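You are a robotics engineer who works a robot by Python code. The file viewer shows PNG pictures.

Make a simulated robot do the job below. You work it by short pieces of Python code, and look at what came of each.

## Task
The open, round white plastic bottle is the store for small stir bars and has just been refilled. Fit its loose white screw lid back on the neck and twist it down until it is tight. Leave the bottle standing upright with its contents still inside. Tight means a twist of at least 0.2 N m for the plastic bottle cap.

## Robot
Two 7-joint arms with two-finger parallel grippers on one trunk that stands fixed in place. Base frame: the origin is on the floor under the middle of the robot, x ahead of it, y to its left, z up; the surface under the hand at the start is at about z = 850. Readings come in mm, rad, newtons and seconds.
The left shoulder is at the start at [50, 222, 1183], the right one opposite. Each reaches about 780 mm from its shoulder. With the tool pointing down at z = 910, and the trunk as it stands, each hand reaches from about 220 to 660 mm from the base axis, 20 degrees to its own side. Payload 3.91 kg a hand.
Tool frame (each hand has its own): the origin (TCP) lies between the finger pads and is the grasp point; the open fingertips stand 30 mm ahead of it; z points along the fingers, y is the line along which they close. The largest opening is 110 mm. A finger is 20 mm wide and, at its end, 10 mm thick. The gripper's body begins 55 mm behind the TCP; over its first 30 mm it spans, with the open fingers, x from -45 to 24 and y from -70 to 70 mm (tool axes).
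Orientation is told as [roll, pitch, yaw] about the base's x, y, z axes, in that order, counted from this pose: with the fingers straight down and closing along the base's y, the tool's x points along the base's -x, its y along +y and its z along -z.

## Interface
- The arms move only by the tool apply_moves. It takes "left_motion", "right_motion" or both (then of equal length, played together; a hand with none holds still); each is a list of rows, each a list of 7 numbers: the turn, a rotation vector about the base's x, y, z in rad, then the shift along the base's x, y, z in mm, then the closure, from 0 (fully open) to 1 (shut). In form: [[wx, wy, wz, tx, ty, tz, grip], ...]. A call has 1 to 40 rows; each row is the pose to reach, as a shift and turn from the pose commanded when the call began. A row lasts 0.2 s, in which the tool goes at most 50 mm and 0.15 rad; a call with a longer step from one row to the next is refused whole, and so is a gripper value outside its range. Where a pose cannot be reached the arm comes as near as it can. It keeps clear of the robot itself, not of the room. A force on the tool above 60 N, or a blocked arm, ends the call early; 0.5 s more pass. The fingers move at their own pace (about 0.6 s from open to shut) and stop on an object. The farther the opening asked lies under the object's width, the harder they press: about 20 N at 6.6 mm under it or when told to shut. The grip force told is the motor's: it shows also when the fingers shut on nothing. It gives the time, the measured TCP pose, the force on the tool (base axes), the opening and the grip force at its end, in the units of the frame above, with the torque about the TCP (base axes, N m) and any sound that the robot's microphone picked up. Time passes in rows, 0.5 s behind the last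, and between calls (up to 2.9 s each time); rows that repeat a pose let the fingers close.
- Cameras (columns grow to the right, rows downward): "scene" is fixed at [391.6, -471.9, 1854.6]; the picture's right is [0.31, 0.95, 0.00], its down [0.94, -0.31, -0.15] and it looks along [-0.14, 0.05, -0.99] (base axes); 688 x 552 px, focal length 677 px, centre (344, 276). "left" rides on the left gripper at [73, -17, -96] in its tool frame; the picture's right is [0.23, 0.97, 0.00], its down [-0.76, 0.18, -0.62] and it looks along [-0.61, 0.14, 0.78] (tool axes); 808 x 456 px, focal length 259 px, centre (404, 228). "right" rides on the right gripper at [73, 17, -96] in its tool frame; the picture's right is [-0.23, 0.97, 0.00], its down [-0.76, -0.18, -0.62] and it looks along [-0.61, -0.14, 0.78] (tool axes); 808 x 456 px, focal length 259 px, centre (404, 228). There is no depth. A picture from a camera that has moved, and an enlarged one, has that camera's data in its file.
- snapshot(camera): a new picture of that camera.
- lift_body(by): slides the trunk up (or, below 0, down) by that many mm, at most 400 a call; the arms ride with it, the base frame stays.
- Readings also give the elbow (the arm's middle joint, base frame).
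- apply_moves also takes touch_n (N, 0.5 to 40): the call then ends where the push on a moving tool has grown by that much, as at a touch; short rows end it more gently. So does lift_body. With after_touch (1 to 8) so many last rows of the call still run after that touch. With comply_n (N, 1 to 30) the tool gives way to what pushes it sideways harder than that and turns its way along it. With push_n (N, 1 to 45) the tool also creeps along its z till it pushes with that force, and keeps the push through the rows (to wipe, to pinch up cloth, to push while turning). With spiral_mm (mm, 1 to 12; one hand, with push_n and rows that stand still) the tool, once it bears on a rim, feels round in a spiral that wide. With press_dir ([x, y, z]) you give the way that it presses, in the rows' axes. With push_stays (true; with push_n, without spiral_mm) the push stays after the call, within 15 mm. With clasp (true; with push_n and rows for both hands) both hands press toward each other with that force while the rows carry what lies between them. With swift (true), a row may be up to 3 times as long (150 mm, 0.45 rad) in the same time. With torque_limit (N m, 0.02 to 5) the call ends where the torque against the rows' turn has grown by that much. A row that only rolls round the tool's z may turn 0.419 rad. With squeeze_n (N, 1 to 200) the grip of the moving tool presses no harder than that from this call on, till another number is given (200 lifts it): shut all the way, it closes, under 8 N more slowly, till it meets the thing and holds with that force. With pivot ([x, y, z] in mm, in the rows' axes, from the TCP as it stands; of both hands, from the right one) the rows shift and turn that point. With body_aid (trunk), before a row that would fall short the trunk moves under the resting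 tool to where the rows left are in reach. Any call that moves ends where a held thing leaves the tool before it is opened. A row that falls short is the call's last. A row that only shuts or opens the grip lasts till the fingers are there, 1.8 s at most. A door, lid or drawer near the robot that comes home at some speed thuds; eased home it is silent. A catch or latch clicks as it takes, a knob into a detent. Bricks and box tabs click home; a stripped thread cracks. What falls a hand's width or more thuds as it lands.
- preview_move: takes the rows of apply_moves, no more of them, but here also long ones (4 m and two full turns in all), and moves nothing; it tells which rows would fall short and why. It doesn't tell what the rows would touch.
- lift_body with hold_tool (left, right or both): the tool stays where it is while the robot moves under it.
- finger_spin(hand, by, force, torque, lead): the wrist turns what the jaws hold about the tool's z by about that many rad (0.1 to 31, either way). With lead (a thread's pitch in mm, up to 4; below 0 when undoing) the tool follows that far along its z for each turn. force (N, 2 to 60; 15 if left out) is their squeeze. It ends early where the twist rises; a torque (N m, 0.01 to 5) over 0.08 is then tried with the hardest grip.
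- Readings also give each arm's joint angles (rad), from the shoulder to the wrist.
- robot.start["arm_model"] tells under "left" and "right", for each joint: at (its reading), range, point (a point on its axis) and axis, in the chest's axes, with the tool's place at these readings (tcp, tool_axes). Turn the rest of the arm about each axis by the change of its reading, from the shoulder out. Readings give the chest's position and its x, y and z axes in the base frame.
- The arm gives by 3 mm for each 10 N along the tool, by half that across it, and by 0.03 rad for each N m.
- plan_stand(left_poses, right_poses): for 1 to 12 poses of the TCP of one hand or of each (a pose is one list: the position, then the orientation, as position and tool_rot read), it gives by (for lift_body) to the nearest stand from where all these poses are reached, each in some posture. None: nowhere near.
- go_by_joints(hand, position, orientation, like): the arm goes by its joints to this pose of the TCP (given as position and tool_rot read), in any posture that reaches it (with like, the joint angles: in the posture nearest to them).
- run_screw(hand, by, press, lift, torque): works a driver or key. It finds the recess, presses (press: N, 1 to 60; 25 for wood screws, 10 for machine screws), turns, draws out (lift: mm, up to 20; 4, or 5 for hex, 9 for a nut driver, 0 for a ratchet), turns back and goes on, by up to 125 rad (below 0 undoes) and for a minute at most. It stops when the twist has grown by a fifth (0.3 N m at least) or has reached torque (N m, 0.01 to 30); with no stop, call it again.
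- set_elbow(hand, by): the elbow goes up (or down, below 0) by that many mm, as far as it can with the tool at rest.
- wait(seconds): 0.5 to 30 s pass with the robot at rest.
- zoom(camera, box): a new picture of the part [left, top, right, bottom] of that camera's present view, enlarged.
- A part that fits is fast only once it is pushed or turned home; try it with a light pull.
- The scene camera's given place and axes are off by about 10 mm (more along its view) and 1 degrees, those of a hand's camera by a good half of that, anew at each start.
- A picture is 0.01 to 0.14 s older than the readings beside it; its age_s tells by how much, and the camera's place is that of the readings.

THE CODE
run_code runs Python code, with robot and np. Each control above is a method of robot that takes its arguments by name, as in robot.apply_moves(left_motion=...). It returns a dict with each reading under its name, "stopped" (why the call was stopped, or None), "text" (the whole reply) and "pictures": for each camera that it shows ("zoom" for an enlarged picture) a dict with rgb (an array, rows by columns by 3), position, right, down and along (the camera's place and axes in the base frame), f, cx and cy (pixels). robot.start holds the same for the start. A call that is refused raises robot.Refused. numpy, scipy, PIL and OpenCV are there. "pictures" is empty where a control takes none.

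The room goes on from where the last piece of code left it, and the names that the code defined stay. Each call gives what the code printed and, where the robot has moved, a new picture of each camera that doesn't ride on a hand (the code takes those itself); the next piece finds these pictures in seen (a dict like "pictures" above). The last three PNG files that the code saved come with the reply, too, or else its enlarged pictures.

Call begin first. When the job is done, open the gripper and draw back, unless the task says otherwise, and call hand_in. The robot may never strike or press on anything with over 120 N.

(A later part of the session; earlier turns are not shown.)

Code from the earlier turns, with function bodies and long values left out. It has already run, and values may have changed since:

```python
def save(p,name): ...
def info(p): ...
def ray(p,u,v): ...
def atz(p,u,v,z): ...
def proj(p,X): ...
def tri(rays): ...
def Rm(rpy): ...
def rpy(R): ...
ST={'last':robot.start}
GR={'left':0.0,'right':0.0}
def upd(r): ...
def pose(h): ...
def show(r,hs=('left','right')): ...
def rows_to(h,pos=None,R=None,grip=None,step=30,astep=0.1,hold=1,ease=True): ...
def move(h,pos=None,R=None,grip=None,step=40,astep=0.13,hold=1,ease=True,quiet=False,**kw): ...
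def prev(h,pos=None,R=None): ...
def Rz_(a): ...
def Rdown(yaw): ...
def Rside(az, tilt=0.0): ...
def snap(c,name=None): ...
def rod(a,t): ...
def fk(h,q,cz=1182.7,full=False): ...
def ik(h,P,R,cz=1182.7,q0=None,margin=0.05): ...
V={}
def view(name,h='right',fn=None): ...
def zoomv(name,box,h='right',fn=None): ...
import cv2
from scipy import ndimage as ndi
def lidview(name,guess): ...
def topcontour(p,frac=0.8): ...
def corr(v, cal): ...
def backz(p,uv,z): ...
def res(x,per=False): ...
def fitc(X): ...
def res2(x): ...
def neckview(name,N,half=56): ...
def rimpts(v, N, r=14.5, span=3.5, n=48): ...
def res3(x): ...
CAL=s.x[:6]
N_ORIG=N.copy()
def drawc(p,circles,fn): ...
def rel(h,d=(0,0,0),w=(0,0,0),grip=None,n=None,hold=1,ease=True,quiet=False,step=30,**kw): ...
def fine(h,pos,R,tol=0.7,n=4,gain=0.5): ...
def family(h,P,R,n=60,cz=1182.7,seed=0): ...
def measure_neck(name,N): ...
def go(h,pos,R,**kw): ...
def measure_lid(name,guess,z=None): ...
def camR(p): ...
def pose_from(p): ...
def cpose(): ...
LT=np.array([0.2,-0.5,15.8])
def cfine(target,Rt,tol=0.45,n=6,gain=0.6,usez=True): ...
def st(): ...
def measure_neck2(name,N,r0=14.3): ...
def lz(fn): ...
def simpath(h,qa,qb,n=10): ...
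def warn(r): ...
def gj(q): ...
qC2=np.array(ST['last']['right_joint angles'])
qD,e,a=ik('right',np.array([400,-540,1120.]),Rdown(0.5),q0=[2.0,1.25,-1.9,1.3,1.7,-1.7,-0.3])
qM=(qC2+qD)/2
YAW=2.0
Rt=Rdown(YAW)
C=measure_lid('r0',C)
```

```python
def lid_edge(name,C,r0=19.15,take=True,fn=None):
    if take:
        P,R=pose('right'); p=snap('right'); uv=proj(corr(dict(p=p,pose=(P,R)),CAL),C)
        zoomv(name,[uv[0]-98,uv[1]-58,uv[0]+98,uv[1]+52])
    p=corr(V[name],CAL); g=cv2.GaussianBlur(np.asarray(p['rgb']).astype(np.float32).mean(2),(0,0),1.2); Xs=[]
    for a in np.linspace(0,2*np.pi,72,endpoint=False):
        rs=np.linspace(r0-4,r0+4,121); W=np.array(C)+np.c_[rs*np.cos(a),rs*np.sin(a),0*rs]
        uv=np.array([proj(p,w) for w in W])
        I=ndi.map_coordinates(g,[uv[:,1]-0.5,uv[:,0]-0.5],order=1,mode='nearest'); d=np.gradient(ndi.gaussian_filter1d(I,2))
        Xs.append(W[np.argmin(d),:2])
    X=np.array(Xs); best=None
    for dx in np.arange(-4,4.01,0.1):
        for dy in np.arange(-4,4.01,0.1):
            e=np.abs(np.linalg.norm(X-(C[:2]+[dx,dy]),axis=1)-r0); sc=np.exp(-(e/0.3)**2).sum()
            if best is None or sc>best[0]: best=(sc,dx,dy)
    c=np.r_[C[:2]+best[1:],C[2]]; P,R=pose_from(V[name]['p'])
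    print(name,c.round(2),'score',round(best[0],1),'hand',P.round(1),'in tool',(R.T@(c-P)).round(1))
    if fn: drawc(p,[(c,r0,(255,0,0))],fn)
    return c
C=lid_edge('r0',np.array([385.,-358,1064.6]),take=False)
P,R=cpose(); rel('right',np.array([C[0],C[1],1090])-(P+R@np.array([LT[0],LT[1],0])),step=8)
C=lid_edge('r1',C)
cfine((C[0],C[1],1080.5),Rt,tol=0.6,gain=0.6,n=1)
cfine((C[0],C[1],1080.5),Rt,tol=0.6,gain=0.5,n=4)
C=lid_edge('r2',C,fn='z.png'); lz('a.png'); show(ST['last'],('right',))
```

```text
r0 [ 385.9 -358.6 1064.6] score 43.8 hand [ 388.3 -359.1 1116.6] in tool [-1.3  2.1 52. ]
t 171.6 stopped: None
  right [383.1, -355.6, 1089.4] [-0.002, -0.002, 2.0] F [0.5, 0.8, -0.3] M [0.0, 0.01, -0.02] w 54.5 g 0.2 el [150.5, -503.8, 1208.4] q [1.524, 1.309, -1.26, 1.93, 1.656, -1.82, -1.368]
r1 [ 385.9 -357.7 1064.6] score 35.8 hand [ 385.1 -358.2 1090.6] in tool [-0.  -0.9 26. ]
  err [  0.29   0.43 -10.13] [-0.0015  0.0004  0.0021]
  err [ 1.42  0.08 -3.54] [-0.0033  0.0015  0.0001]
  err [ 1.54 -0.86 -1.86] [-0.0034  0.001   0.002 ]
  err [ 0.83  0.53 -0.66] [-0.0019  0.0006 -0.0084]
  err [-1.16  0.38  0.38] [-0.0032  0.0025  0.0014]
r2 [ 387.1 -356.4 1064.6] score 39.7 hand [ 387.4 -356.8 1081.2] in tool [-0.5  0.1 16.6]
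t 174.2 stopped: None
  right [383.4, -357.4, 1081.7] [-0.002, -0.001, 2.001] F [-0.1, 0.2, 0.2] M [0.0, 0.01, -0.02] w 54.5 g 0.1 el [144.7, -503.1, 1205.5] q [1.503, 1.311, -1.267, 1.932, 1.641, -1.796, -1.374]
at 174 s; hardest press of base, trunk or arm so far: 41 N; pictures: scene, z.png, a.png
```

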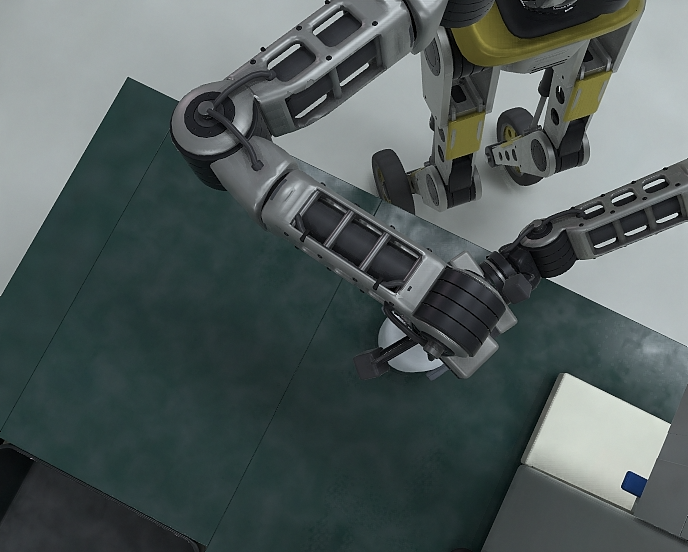

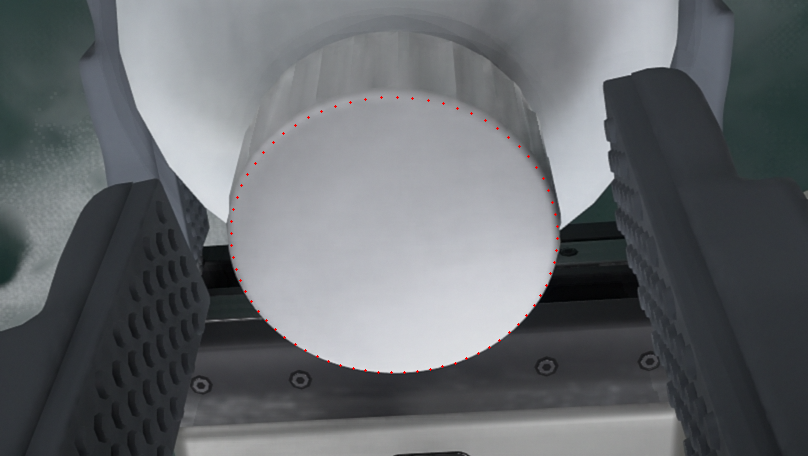

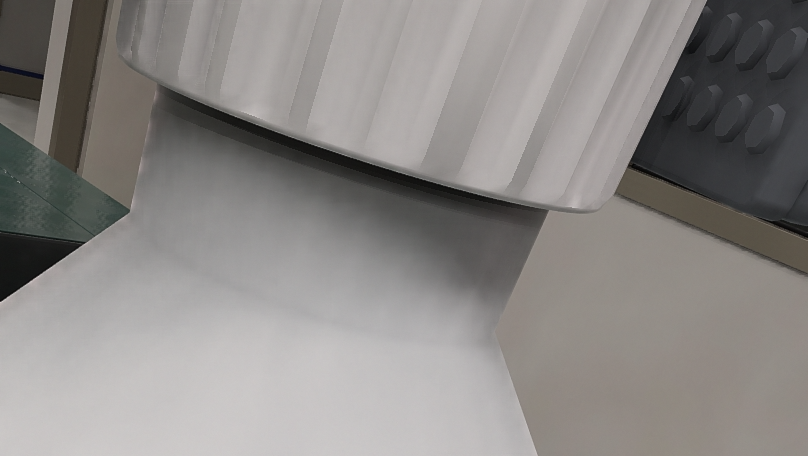

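```python
TURN=[1.06]
def yaw_now():
    R=pose('right')[1]; y=rpy(R)[2]; return y if y>-1.0 else y+2*np.pi
def checked(d,w,**kw):
    pr=robot.preview_move(right_motion=[[float(x) for x in [*w,*d,GR['right']]]])
    if 'every row is in reach' not in pr['text']: raise RuntimeError(pr['text'])
    r=rel('right',d,w,**kw); warn(r); return r
def center(C,ztool=15.8,n=3,name='c'):
    for i in range(n):
        C=lid_edge(name,C); P,R=pose_from(V[name]['p']); t=R.T@(C-P)-np.array([LT[0],LT[1],ztool]); d=R@t
        if np.linalg.norm(t[:2])<0.75 and abs(t[2])<1.2: break
        rel('right',d*0.55,quiet=True)
    return C
checked((0,0,0),(0,0,1.2),n=6,hold=1)
C=center(C)
rel('right',grip=0.61,hold=2,squeeze_n=20,quiet=True)
r=rel('right',grip=1,hold=4,squeeze_n=20); st()
for i in range(2):
    y0=yaw_now()
    r=checked((0,0,-0.5),(0,0,-0.95),n=12,ease=False,hold=2,torque_limit=0.15); st()
    TURN.append(y0-yaw_now()); print('turned',round(sum(TURN),2))
    if r['stopped']: break
lz('a.png')
```

```text
t 175.8 stopped: None
  right [384.2, -356.7, 1080.2] [0.004, 0.003, -3.084] F [0.6, 0.0, -0.3] M [0.01, 0.04, -0.04] w 54.5 g 0.1 el [146.3, -502.1, 1200.9] q [1.452, 1.304, -1.208, 1.934, 1.627, -1.813, -2.567]
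    ["right joints allow a turn about the tool's z of: [5.585, -0.349]"]
c [ 385.  -358.6 1064.6] score 35.7 hand [ 386.5 -357.  1081.3] in tool [-1.7  1.4 16.7]
c [ 385.2 -358.  1064.6] score 48.4 hand [ 385.8 -357.4 1080.5] in tool [-0.7  0.5 15.9]
c [ 384.5 -357.6 1064.6] score 43.0 hand [ 384.2 -357.9 1080.7] in tool [ 0.3 -0.3 16.1]
t 179.2 stopped: None
  right [381.2, -357.8, 1081.2] [0.004, 0.003, -3.084] F [-0.7, 0.9, -0.7] M [-0.02, -0.01, 0.01] w 39.0 g 20.5 el [143.8, -504.8, 1202.1] q [1.45, 1.312, -1.208, 1.941, 1.628, -1.812, -2.571]
   cam-TCP [ 384.3 -358.  1080.6] off [-1.   0.2 20.6] rpy [ 3.000e-03  2.000e-03 -3.085e+00] | L F [-0.8, -0.8, 0.7] M [0.04, -0.02, 0.0] w 90.5
t 182.1 stopped: None
  right [383.2, -357.6, 1080.3] [0.0, 0.002, 2.253] F [1.4, 1.8, 0.2] M [0.04, 0.02, 0.05] w 39.0 g 19.8 el [142.7, -505.0, 1199.7] q [1.422, 1.309, -1.176, 1.939, 1.625, -1.819, -1.625]
    ["right joints allow a turn about the tool's z of: [4.538, -1.396]"]
   cam-TCP [ 383.8 -357.1 1080.3] off [-1.2  0.8 20.3] rpy [0.    0.    2.253] | L F [-0.3, -2.6, 0.1] M [0.13, -0.07, -0.05] w 90.5
turned 2.01
t 185.3 stopped: None
  right [383.7, -357.5, 1079.8] [0.0, 0.001, 1.305] F [2.7, 2.4, 0.3] M [0.02, 0.01, 0.04] w 39.0 g 20.2 el [149.1, -502.7, 1196.8] q [1.396, 1.306, -1.148, 1.937, 1.62, -1.824, -0.677]
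    ["right joints allow a turn about the tool's z of: [3.665, -2.269]"]
   cam-TCP [ 383.8 -358.2 1079.9] off [-1.3 -0.9 19.9] rpy [-0.002 -0.     1.307] | L F [-2.6, -2.3, 0.8] M [0.19, -0.19, -0.12] w 90.5
turned 2.95
at 185 s; hardest press of base, trunk or arm so far: 41 N; pictures: scene, a.png
```

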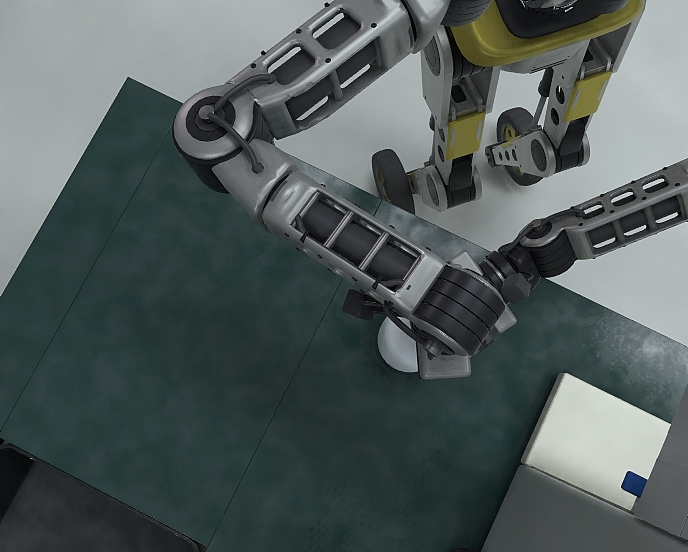

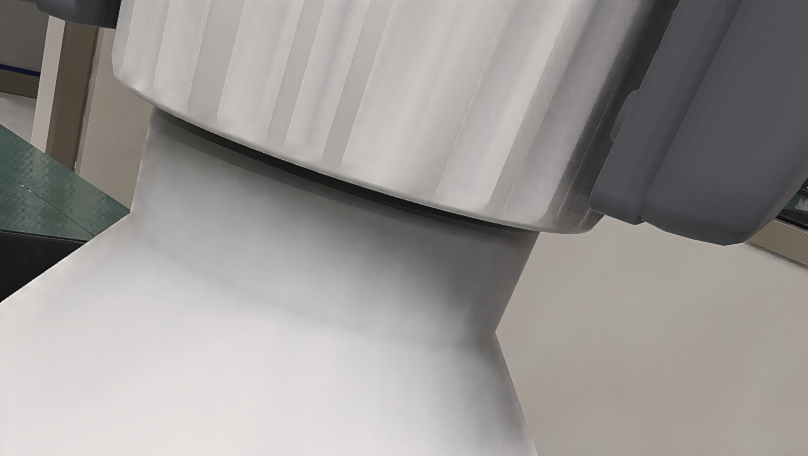

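```python
def regrip(to=3.2):
    global C
    r=rel('right',grip=0.52,hold=3,quiet=True)
    dy=to-yaw_now()
    checked((-0.4*dy,-0.4*dy,0),(0,0,dy),n=int(np.ceil(abs(dy)/0.2))+1,hold=1,quiet=True)
    C=C.copy(); C[2]=1064.6-0.5*(sum(TURN)-1.06)
    C=center(C)
    rel('right',grip=0.61,hold=2,squeeze_n=20,quiet=True)
    r=rel('right',grip=1,hold=4,squeeze_n=20); st()
def stroke(lim=0.15):
    for i in range(2):
        y0=yaw_now()
        r=checked((0.4,0.4,-0.55),(0,0,-0.95),n=14,ease=False,hold=2,torque_limit=lim); st()
        TURN.append(y0-yaw_now()); print('turned',round(sum(TURN),2))
        if r['stopped']: return True
    return False
regrip(); s_=stroke(); lz('a.png')
```

```text
["right joints allow a turn about the tool's z of: [5.585, -0.349]"]
c [ 384.2  -357.4  1063.65] score 45.6 hand [ 383.4 -359.2 1079.7] in tool [ 0.8 -1.7 16. ]
c [ 384.4  -357.4  1063.65] score 36.0 hand [ 384.8 -358.3 1080.4] in tool [-0.4 -1.  16.7]
c [ 384.8  -357.4  1063.65] score 53.4 hand [ 383.2 -358.  1078.4] in tool [ 1.6 -0.5 14.7]
t 192.9 stopped: None
  right [381.7, -356.6, 1079.8] [0.003, 0.004, -3.086] F [0.3, -0.3, 0.3] M [-0.01, 0.0, -0.02] w 39.0 g 19.8 el [146.7, -500.6, 1191.1] q [1.328, 1.3, -1.068, 1.943, 1.602, -1.841, -2.567]
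   cam-TCP [ 384.4 -358.2 1079.9] off [-0.9  0.  19.9] rpy [ 0.005  0.004 -3.085] | L F [-0.3, 0.3, -1.0] M [0.02, 0.03, 0.01] w 90.5
t 196.2 stopped: None
  right [382.2, -355.9, 1079.1] [0.001, 0.005, 2.249] F [0.0, 0.2, -0.1] M [0.01, 0.01, 0.02] w 39.0 g 20.6 el [148.0, -505.8, 1188.7] q [1.306, 1.293, -1.044, 1.941, 1.595, -1.85, -1.618]
    ["right joints allow a turn about the tool's z of: [4.538, -1.396]"]
   cam-TCP [ 384.5 -358.3 1078.7] off [-0.5 -0.4 18.7] rpy [-1.00e-03  6.00e-03  2.25e+00] | L F [-1.4, -0.8, 0.7] M [0.07, -0.05, -0.02] w 90.5
turned 3.9
t 198.5 stopped: stopped in row 9 (right hand): the torque grew by the amount asked; the commanded pose is now the measured one
  right [383.0, -356.2, 1078.5] [-0.001, 0.006, 1.717] F [1.4, 0.6, -0.5] M [0.01, 0.02, -0.14] w 39.0 g 19.9 el [152.6, -502.9, 1187.6] q [1.292, 1.286, -1.028, 1.939, 1.592, -1.857, -1.082]
    ["right joints allow a turn about the tool's z of: [4.014, -1.92]"]
   cam-TCP [ 384.7 -358.5 1079.9] off [-0.3 -0.9 19.9] rpy [-0.003  0.007  1.715] | L F [-0.7, -0.3, 0.6] M [0.03, -0.04, 0.16] w 90.5
turned 4.43
at 199 s; hardest press of base, trunk or arm so far: 41 N; pictures: scene, a.png
```

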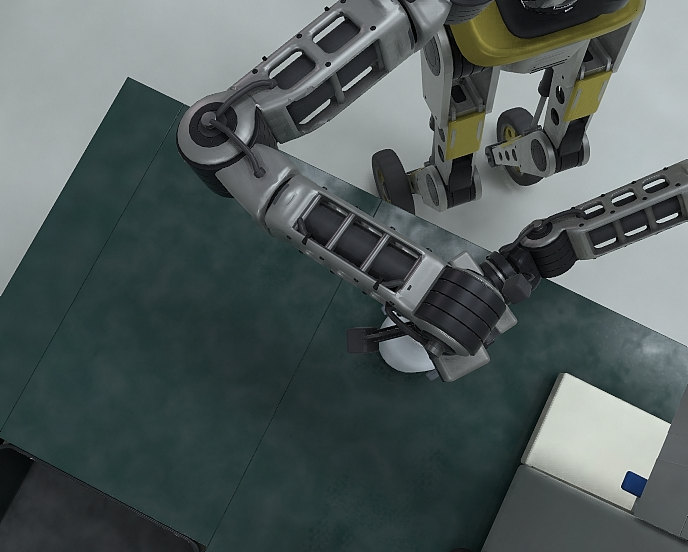

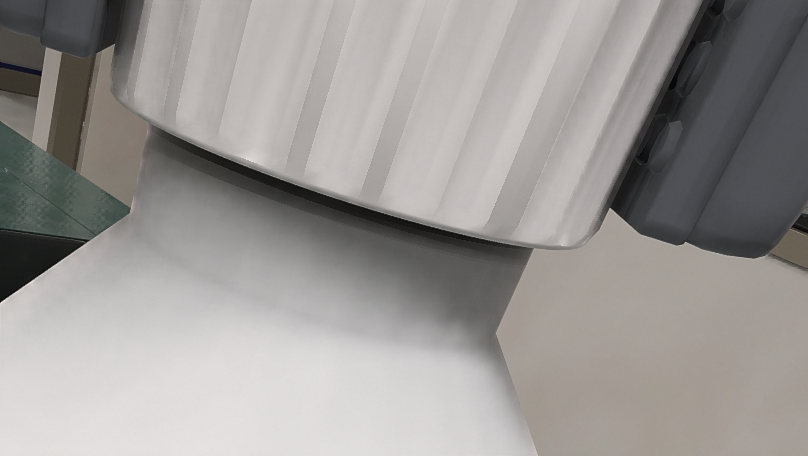

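```python
def tq(n=3):
    a=[];b=[]
    for i in range(n):
        r=upd(robot.wait(seconds=0.5)); a.append(r['right_moment'][2]); 
        F=np.array(r['left_ft_force']); d=np.array(r['left_position'])-np.array([385,-358,972.])
        b.append(r['left_moment'][2]+np.cross(d/1000,F)[2])
    return np.mean(a),np.mean(b)
print(tq())
for i in range(14):
    r=rel('right',w=(0,0,-0.015),n=2,ease=False,hold=1,quiet=True); warn(r) if 'lean' in r['text'] else None
    a,b=tq(); print(i,'yaw',round(yaw_now(),3),'Mz right',round(a,3),'left',round(b,3),'F',ST['last']['right_ft_force'],'w',ST['last']['right_gripper_width'])
    if a>0.27 or r['stopped']: break
lz('a.png'); print(r['text'])
```

```text
(np.float64(-0.18000000000000002), np.float64(0.18328))
0 yaw 1.707 Mz right 0.04 left -0.035 F [-0.1, 0.2, -0.4] w 39.0
1 yaw 1.693 Mz right 0.2 left -0.189 F [0.6, 0.3, 0.4] w 39.0
2 yaw 1.682 Mz right 0.207 left -0.205 F [-0.2, 0.1, 0.1] w 39.0
3 yaw 1.671 Mz right 0.217 left -0.239 F [0.8, 0.1, 0.5] w 39.0
4 yaw 1.654 Mz right 0.24 left -0.246 F [0.7, -0.5, -0.6] w 39.0
5 yaw 1.634 Mz right 0.25 left -0.25 F [-0.8, 0.6, 0.7] w 39.0
6 yaw 1.624 Mz right 0.26 left -0.264 F [0.1, 0.3, 0.0] w 39.0
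7 yaw 1.61 Mz right 0.283 left -0.264 F [0.5, 0.7, 0.3] w 39.0
time_s: 216.1
left_position: [380.6, -350.2, 974.1]
left_tool_rot: [0.01, 1.464, 1.838]
left_ft_force: [-0.1, 0.1, -0.5]
left_moment: [-0.01, 0.01, -0.24]
left_gripper_width: 90.5
left_grasp_force: 19.5
left_joint angles: [1.187, -0.353, -1.922, 1.065, -1.086, -0.318, -0.665]
left_elbow: [300.4, 101.8, 1097.6]
right_position: [382.8, -356.3, 1078.5]
right_tool_rot: [0.002, 0.004, 1.61]
right_ft_force: [-0.6, 0.3, -0.1]
right_moment: [0.0, 0.01, 0.26]
right_gripper_width: 39.0
right_grasp_force: 20.3
right_joint angles: [1.29, 1.288, -1.025, 1.939, 1.593, -1.859, -0.977]
right_elbow: [149.6, -503.2, 1188.1]
right joints allow a turn about the tool's z of: [3.84, -1.92]
trunk travel left (down, up): [-447.0, 35.0]
chest position: [-0.3, -0.4, 1204.8]
chest axes: [[1.0, 0.0, -0.0001], [0.0, 1.0, 0.0001], [0.0001, -0.0001, 1.0]]
hardest press of base, trunk or arm so far: 41 N
stops so far: 1
at 218 s; hardest press of base, trunk or arm so far: 41 N; pictures: scene, a.png
```

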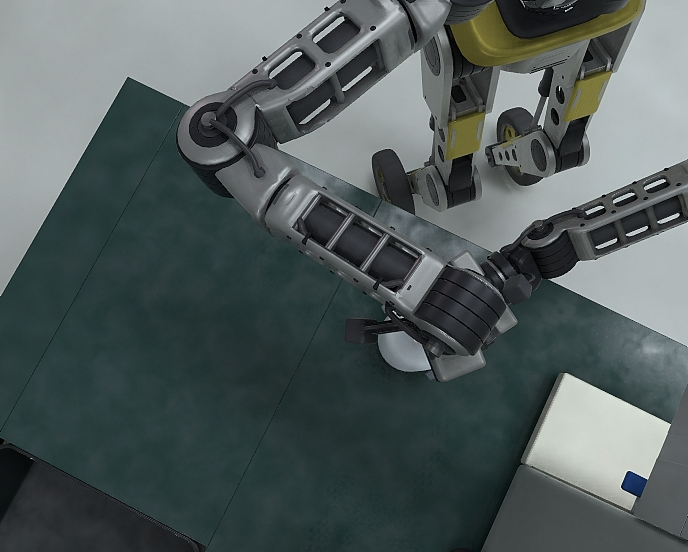

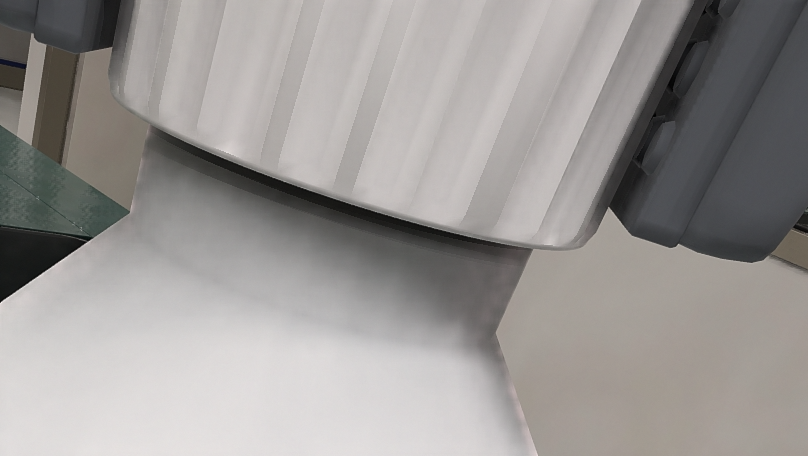

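```python
for i in range(8):
    r=rel('right',w=(0,0,-0.015),n=2,ease=False,hold=1,quiet=True); warn(r) if ('lean' in r['text'] or 'sound' in r['text']) else None
    a,b=tq(); print(i,'yaw',round(yaw_now(),3),'Mz right',round(a,3),'left',round(b,3))
    if a>0.315 or r['stopped']: break
print('total turn',round(4.43+1.717-yaw_now(),2))
Z1=lz('a.png')
r=rel('right',grip=0.52,hold=3); warn(r); show(r,('left',))
Z2=lz('b.png')
C=lid_edge('s0',np.array([385,-358,1062.8]),fn='z.png')
```

```text
0 yaw 1.598 Mz right 0.287 left -0.282
1 yaw 1.58 Mz right 0.297 left -0.306
2 yaw 1.566 Mz right 0.303 left -0.327
3 yaw 1.55 Mz right 0.313 left -0.312
4 yaw 1.54 Mz right 0.32 left -0.326
total turn 4.61
t 229.9 stopped: None
  right [383.1, -356.3, 1078.4] [0.004, 0.004, 1.521] F [0.8, 1.1, 0.3] M [-0.02, 0.0, -0.01] w 52.8 g 0.0 el [149.6, -503.2, 1188.1] q [1.288, 1.285, -1.021, 1.936, 1.593, -1.862, -0.888]
    ["right joints allow a turn about the tool's z of: [3.84, -2.094]"]
t 229.9 stopped: None
  left [381.1, -350.4, 973.7] [0.009, 1.466, 1.841] F [-0.3, -0.2, -0.5] M [-0.02, 0.04, 0.01] w 90.5 g 18.9 el [298.9, 101.4, 1097.7] q [1.187, -0.356, -1.927, 1.063, -1.065, -0.326, -0.681]
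s0 [ 384.4 -357.4 1062.8] score 44.5 hand [ 383.5 -357.5 1079.1] in tool [-0.2 -0.9 16.3]
at 230 s; hardest press of base, trunk or arm so far: 41 N; pictures: scene, a.png, b.png, z.png
```

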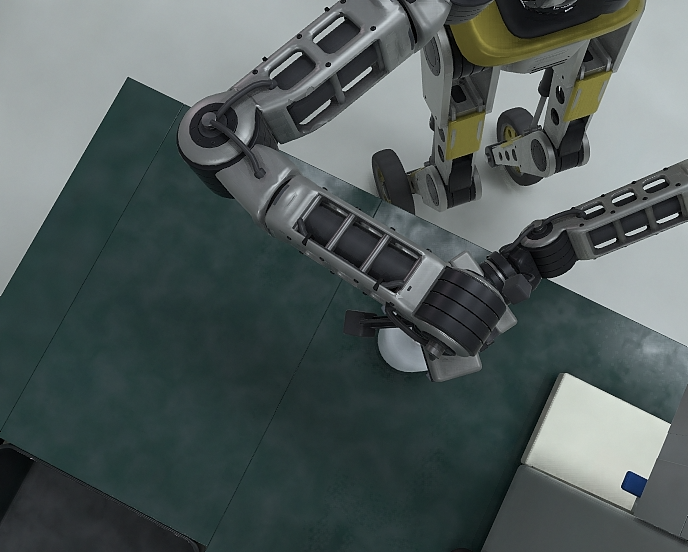

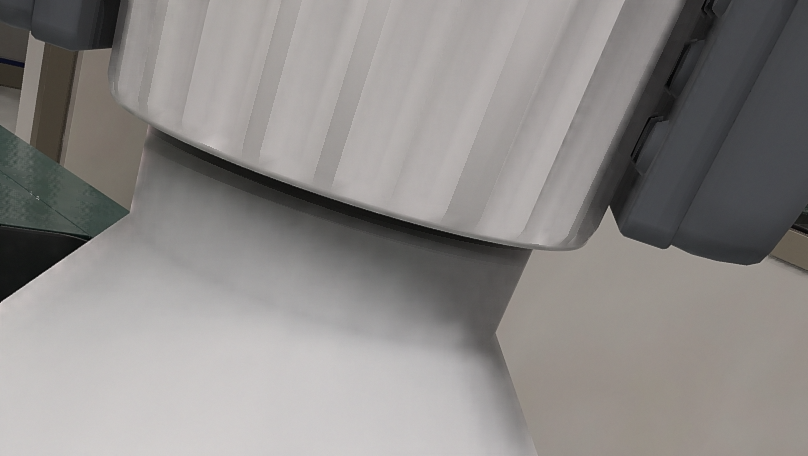

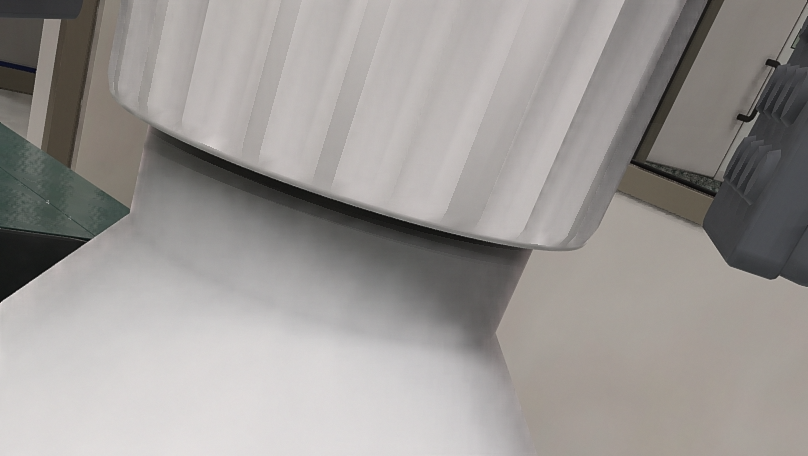

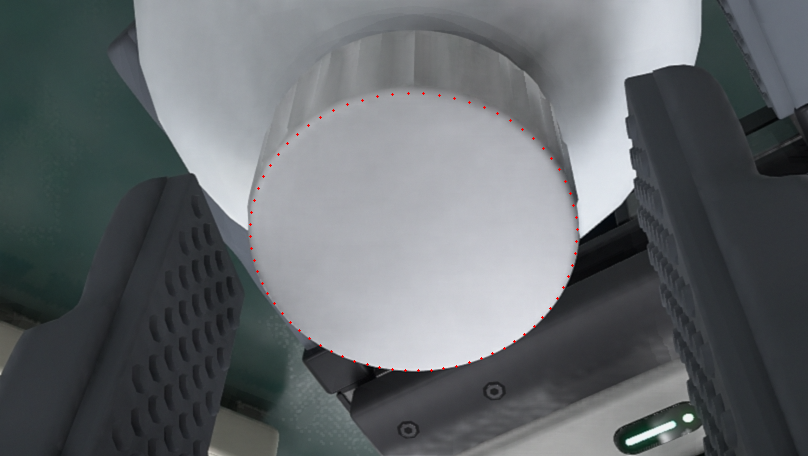

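```python
r=rel('left',grip=0.14,hold=3); warn(r)
r=rel('left',grip=0.0,hold=2,quiet=True)
P,R=pose('left')
warn(go('left',P-60*R[:,2],R,step=15))
view('L4','left','a.png')
warn(go('left',P-150*R[:,2]+[-10,0,30],R,step=30))
view('L5','left','b.png')
r=robot.zoom(camera='left',box=[330,0,530,113]); save(r['pictures']['zoom'],'z.png')
```

```text
t 231.1 stopped: None
  left [381.1, -350.4, 973.7] [0.01, 1.47, 1.845] F [-0.8, -0.3, 0.1] M [0.01, -0.01, 0.02] w 94.5 g 0.1 el [298.9, 101.4, 1097.7] q [1.187, -0.356, -1.927, 1.063, -1.065, -0.326, -0.681]
    ["left joints allow a turn about the tool's z of: [2.443, -4.887]"]
t 233.8 stopped: None
  left [365.3, -290.3, 978.7] [0.004, 1.468, 1.837] F [0.9, 0.4, 0.3] M [0.0, 0.0, 0.01] w 109.6 g 0.1 el [326.8, 155.0, 1114.8] q [1.281, -0.164, -1.988, 1.407, -0.869, -0.464, -0.85]
    ["left joints allow a turn about the tool's z of: [2.618, -4.712]"]
t 235.2 stopped: None
  left [332.4, -208.5, 1019.7] [0.005, 1.466, 1.84] F [-0.8, 0.4, 0.2] M [-0.01, -0.04, 0.04] w 109.6 g 0.0 el [345.5, 231.0, 1164.0] q [1.452, 0.079, -2.054, 1.876, -0.71, -0.642, -0.986]
    ["left joints allow a turn about the tool's z of: [2.094, -4.712]"]
at 235 s; hardest press of base, trunk or arm so far: 41 N; pictures: scene, a.png, b.png, z.png
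```

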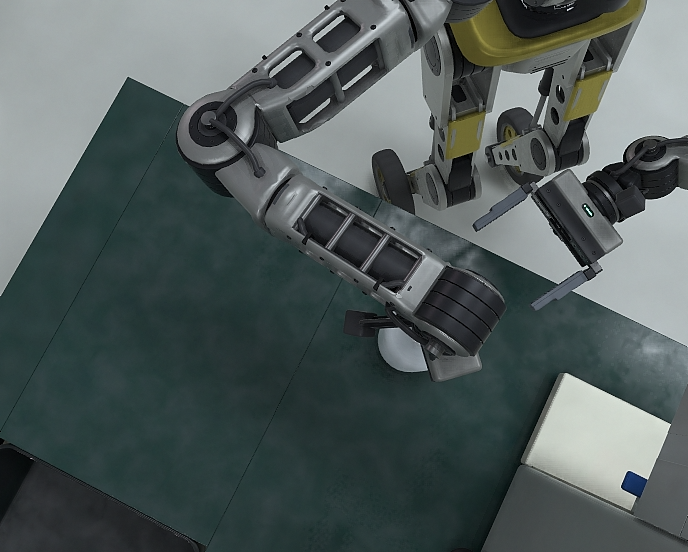

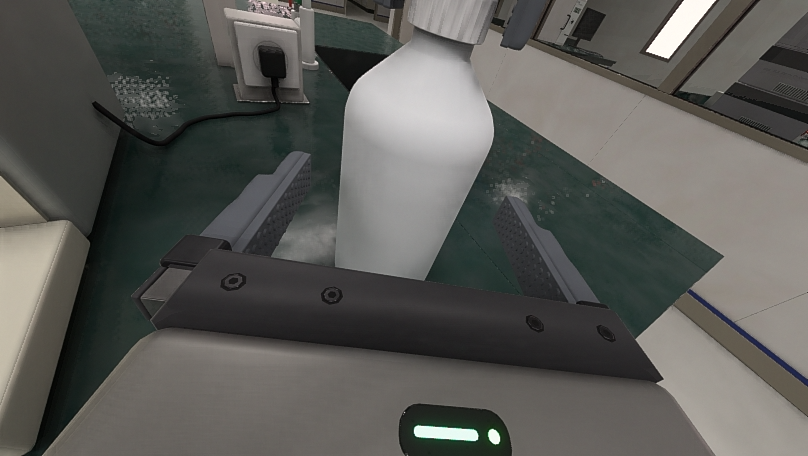

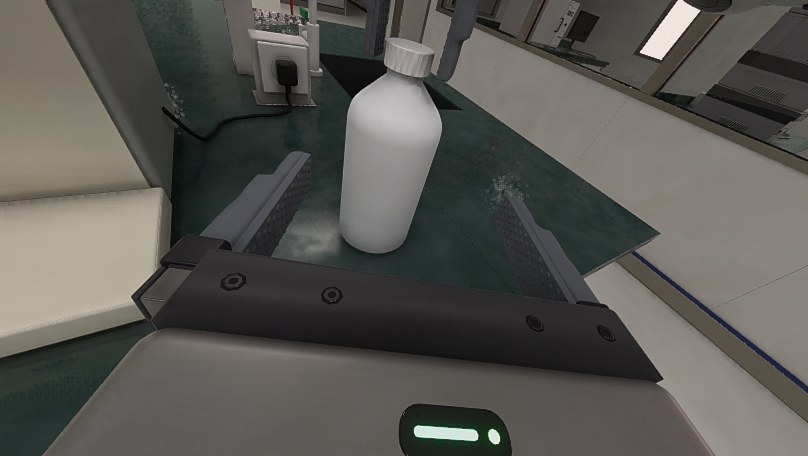

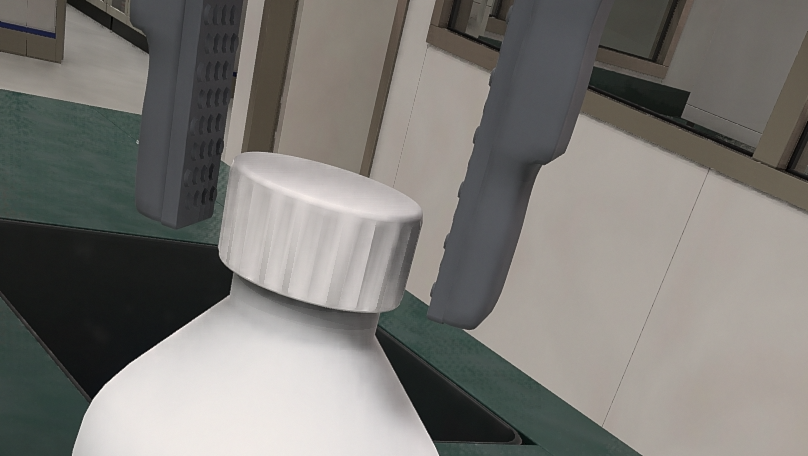

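```python
C=center(np.array([384.5,-357.5,1062.8]),ztool=15.0)
P,R=pose('right'); D=N_ORIG-C; D[2]=0; print(D)
pr=robot.preview_move(right_motion=[[0,0,0,0,0,20.,0.5],[0,0,0,float(D[0]),float(D[1]),20.,0.5],[0,0,0,float(D[0]),float(D[1]),-3.,0.5],[0,0,0,float(D[0]),float(D[1]),45.,0.5]]); print(pr['text'])
assert 'every row is in reach' in pr['text']
rel('right',grip=0.61,hold=2,squeeze_n=20,quiet=True)
r=rel('right',grip=1,hold=4,squeeze_n=20)
Z0=cpose()[0][2]
warn(rel('right',(0,0,20),step=6))
view('u0',fn='a.png')
warn(rel('right',D,step=16))
view('u1',fn='b.png'); snap('left','z.png'); print(Z0,cpose()[0])
```

```text
c [ 384.5 -357.5 1062.8] score 52.1 hand [ 383.3 -357.4 1079. ] in tool [-0.1 -1.2 16.2]
c [ 384.5 -359.6 1062.8] score 56.8 hand [ 383.7 -358.9 1077.6] in tool [ 0.5 -0.9 14.8]
[  87.82652371 -173.94556424    0.        ]
every row is in reach
t 238.1 stopped: None
  right [382.8, -356.3, 1077.3] [0.003, 0.004, 1.521] F [0.0, 0.2, 0.0] M [0.01, -0.02, 0.01] w 38.7 g 19.7 el [150.0, -505.3, 1189.0] q [1.279, 1.288, -1.026, 1.939, 1.59, -1.852, -0.89]
t 239.4 stopped: None
  right [383.4, -355.3, 1098.3] [0.003, 0.004, 1.521] F [0.8, 0.8, -0.8] M [-0.01, 0.02, -0.02] w 38.7 g 19.5 el [153.2, -500.0, 1191.2] q [1.319, 1.269, -1.0, 1.92, 1.614, -1.911, -0.883]
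    ["right joints allow a turn about the tool's z of: [3.84, -2.094]"]
t 243.6 stopped: None
  right [473.4, -531.0, 1098.0] [0.001, 0.004, 1.521] F [0.3, 0.7, 0.3] M [0.01, -0.01, 0.0] w 38.7 g 20.6 el [203.5, -481.1, 1197.3] q [1.442, 1.089, -1.021, 1.037, 1.281, -1.911, -1.642]
    ["right joints allow a turn about the tool's z of: [4.538, -1.222]"]
1077.4808909754317 [ 473.5886523  -530.95751345 1098.14590431]
at 244 s; hardest press of base, trunk or arm so far: 41 N; pictures: scene, a.png, b.png, z.png
```

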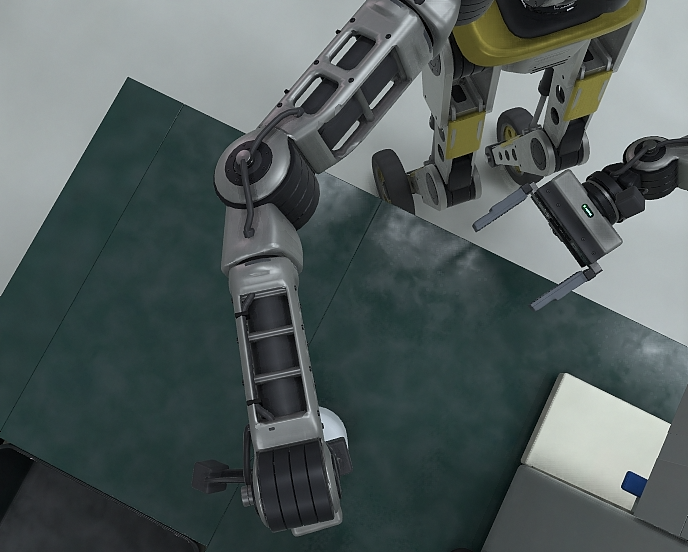

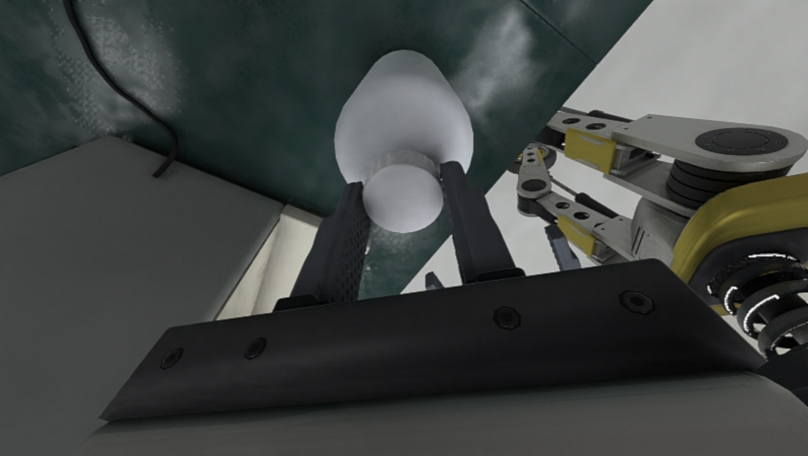

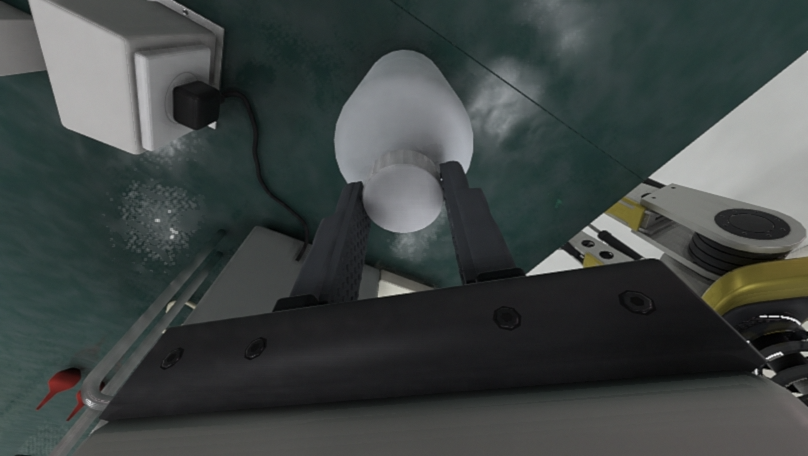

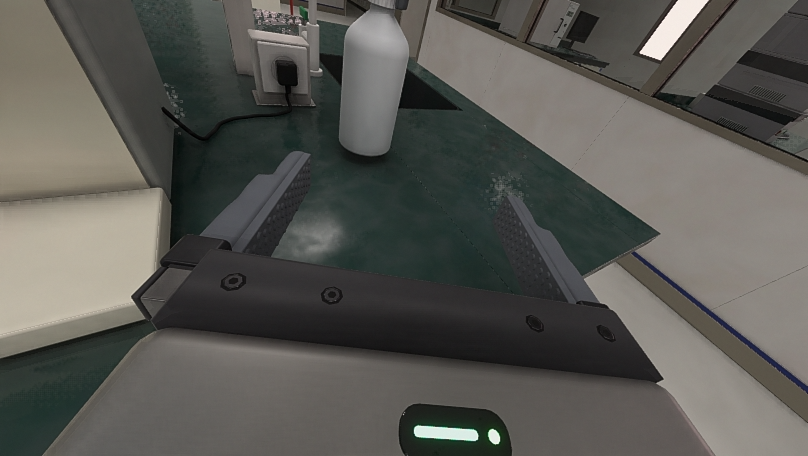

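```python
warn(rel('right',(-1,-1.5,-15),step=6))
r=rel('right',(0,0,-10),n=12,ease=False,touch_n=2.5); warn(r); print(cpose()[0])
if r['stopped'] or cpose()[0][2]<1079:
    rel('right',(0,0,-0.5),quiet=True)
    warn(rel('right',grip=0.6,hold=2))
    rel('right',grip=0.2,hold=2,quiet=True)
    C=lid_edge('v0',np.array([472.5,-533,1062.8]))
    warn(checked((0,0,45),(0,0,0),step=12))
    view('v1',fn='a.png'); snap('left','b.png')
```

```text
t 245.0 stopped: None
  right [471.0, -532.0, 1083.3] [0.003, 0.004, 1.521] F [0.2, 0.1, 0.3] M [0.05, 0.01, -0.03] w 38.7 g 19.7 el [197.4, -480.9, 1192.4] q [1.398, 1.105, -1.018, 1.054, 1.293, -1.876, -1.635]
    ["right joints allow a turn about the tool's z of: [4.712, -1.396]"]
t 247.3 stopped: stopped in row 9 (right hand): the force on the tool changed by as much as was asked; the commanded pose now lies on the row's line, as far along as the tool got
  right [470.3, -530.9, 1078.0] [0.003, 0.004, 1.521] F [0.2, -0.2, 0.2] M [-0.01, 0.02, 0.01] w 38.7 g 20.1 el [195.6, -479.4, 1188.7] q [1.384, 1.108, -1.018, 1.061, 1.297, -1.864, -1.634]
    ["right joints allow a turn about the tool's z of: [4.712, -1.396]"]
[ 471.84077362 -532.79123654 1077.88442944]
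t 248.7 stopped: None
  right [470.2, -531.0, 1078.0] [0.003, 0.004, 1.521] F [-1.1, 0.1, 0.2] M [-0.01, 0.03, -0.03] w 43.9 g 0.1 el [195.6, -479.4, 1188.7] q [1.384, 1.108, -1.018, 1.061, 1.297, -1.864, -1.634]
    ["right joints allow a turn about the tool's z of: [4.712, -1.396]"]
v0 [ 472.7 -533.2 1062.8] score 51.3 hand [ 471.8 -532.9 1077.9] in tool [ 0.2 -0.9 15.1]
t 251.5 stopped: None
  right [470.9, -532.4, 1121.9] [0.003, 0.004, 1.521] F [0.5, 0.9, 0.3] M [-0.01, -0.02, -0.02] w 88.4 g 0.1 el [208.2, -470.0, 1206.4] q [1.499, 1.068, -1.004, 1.002, 1.248, -1.97, -1.663]
    ["right joints allow a turn about the tool's z of: [4.538, -1.222]"]
    ["right joints allow a turn about the tool's z of: [4.538, -1.222]"]
at 252 s; hardest press of base, trunk or arm so far: 41 N; pictures: scene, a.png, b.png
```

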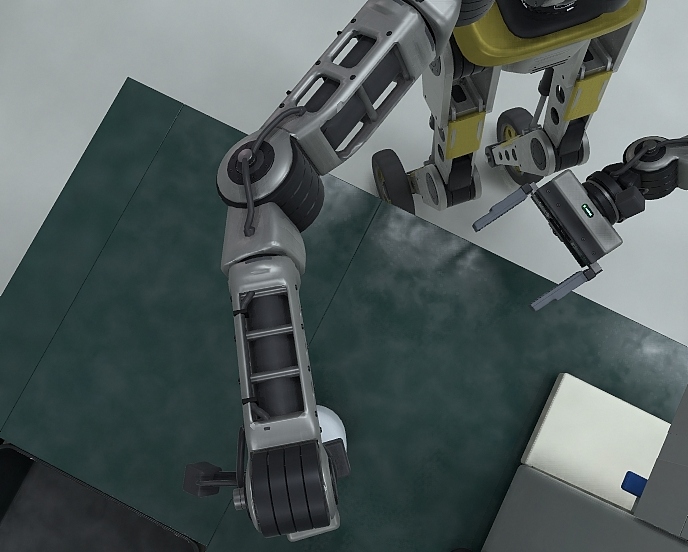

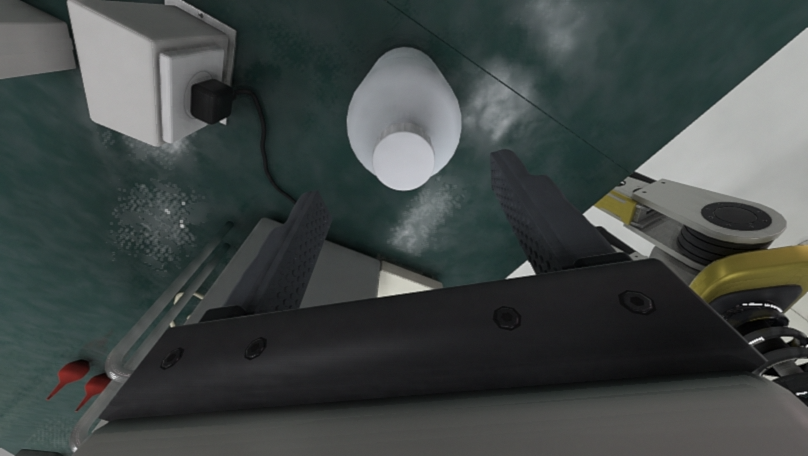

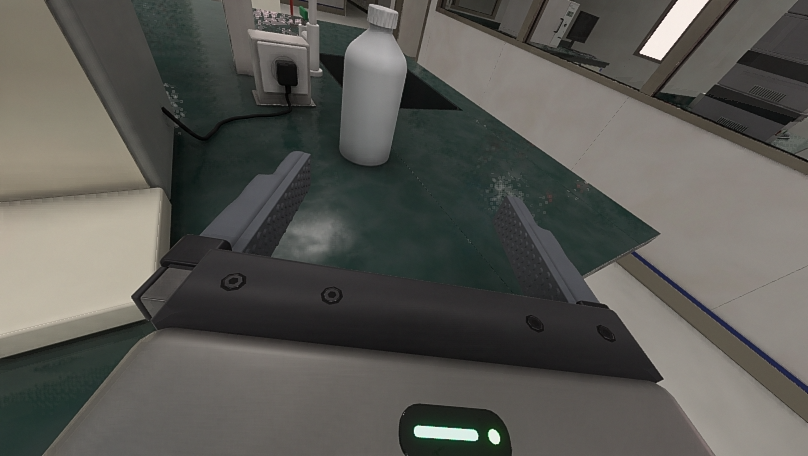

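```python
P,R=pose('right')
warn(go('right',(340,-400,1125),R,grip=0.0))
r=upd(robot.wait(seconds=2)); show(r); warn(r)
r=robot.zoom(camera='scene',box=[250,390,370,500]); save(r['pictures']['zoom'],'z.png')
r=robot.zoom(camera='left',box=[230,0,530,170]); save(r['pictures']['zoom'],'a.png')
```

```text
t 253.3 stopped: None
  right [338.9, -398.4, 1125.6] [0.001, 0.006, 1.521] F [0.6, -0.1, 0.8] M [0.0, 0.0, 0.03] w 109.9 g 0.1 el [99.3, -516.5, 1204.2] q [1.271, 1.459, -0.869, 1.977, 1.702, -1.958, -0.99]
    ["right joints allow a turn about the tool's z of: [4.014, -1.92]"]
t 255.3 stopped: None
  left [332.7, -208.8, 1019.5] [0.01, 1.469, 1.845] F [-0.3, 0.7, 0.0] M [0.0, 0.01, 0.01] w 109.6 g 0.0 el [344.1, 229.1, 1158.0] q [1.45, 0.079, -2.053, 1.873, -0.712, -0.641, -0.984]
  right [339.2, -398.6, 1125.8] [0.003, 0.004, 1.521] F [-0.2, -0.8, -0.4] M [0.01, -0.03, -0.03] w 109.9 g 0.0 el [99.3, -516.5, 1204.2] q [1.271, 1.457, -0.869, 1.974, 1.703, -1.958, -0.991]
at 255 s; hardest press of base, trunk or arm so far: 41 N; pictures: scene, z.png, a.png
```

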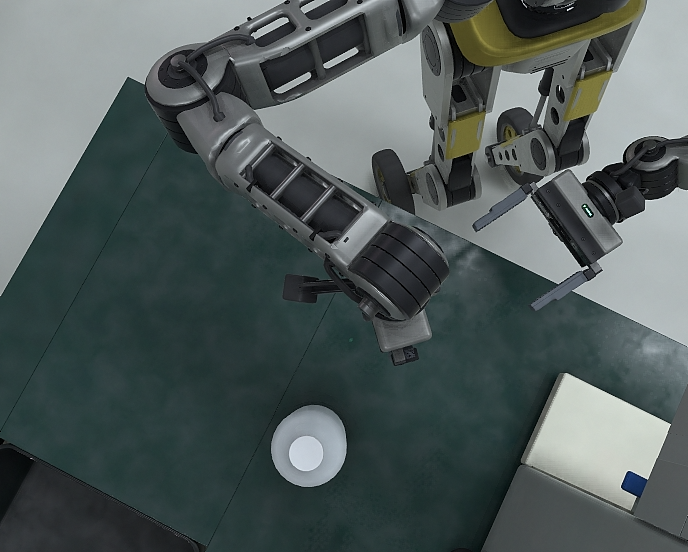

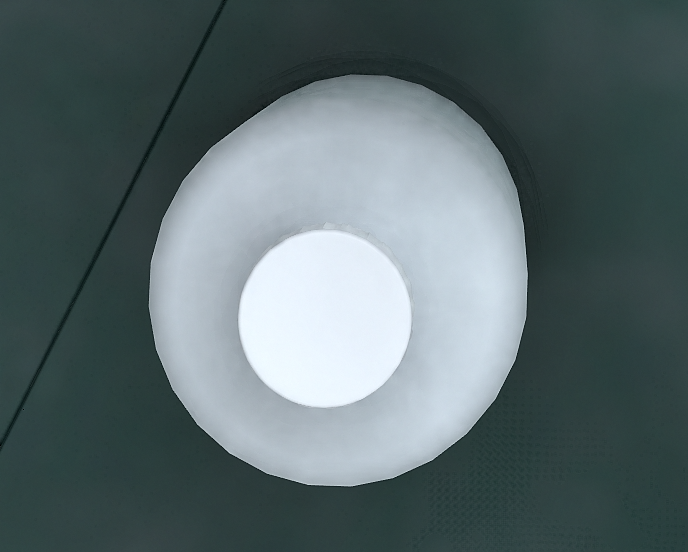

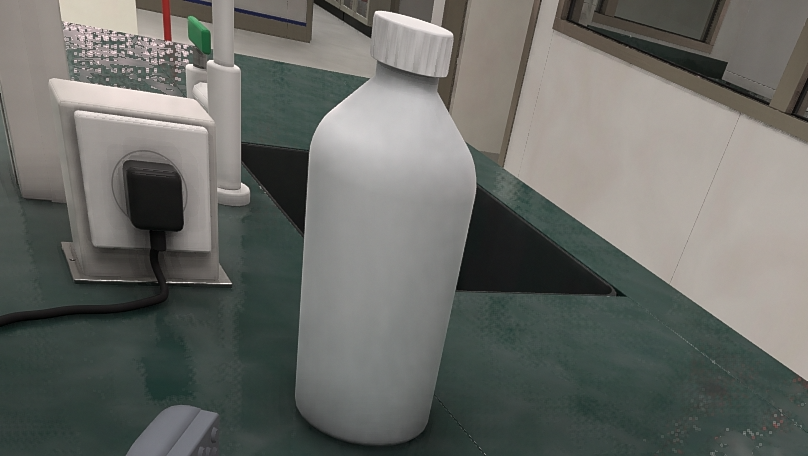

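Request:
hand_in()

```text
Handed in.
```

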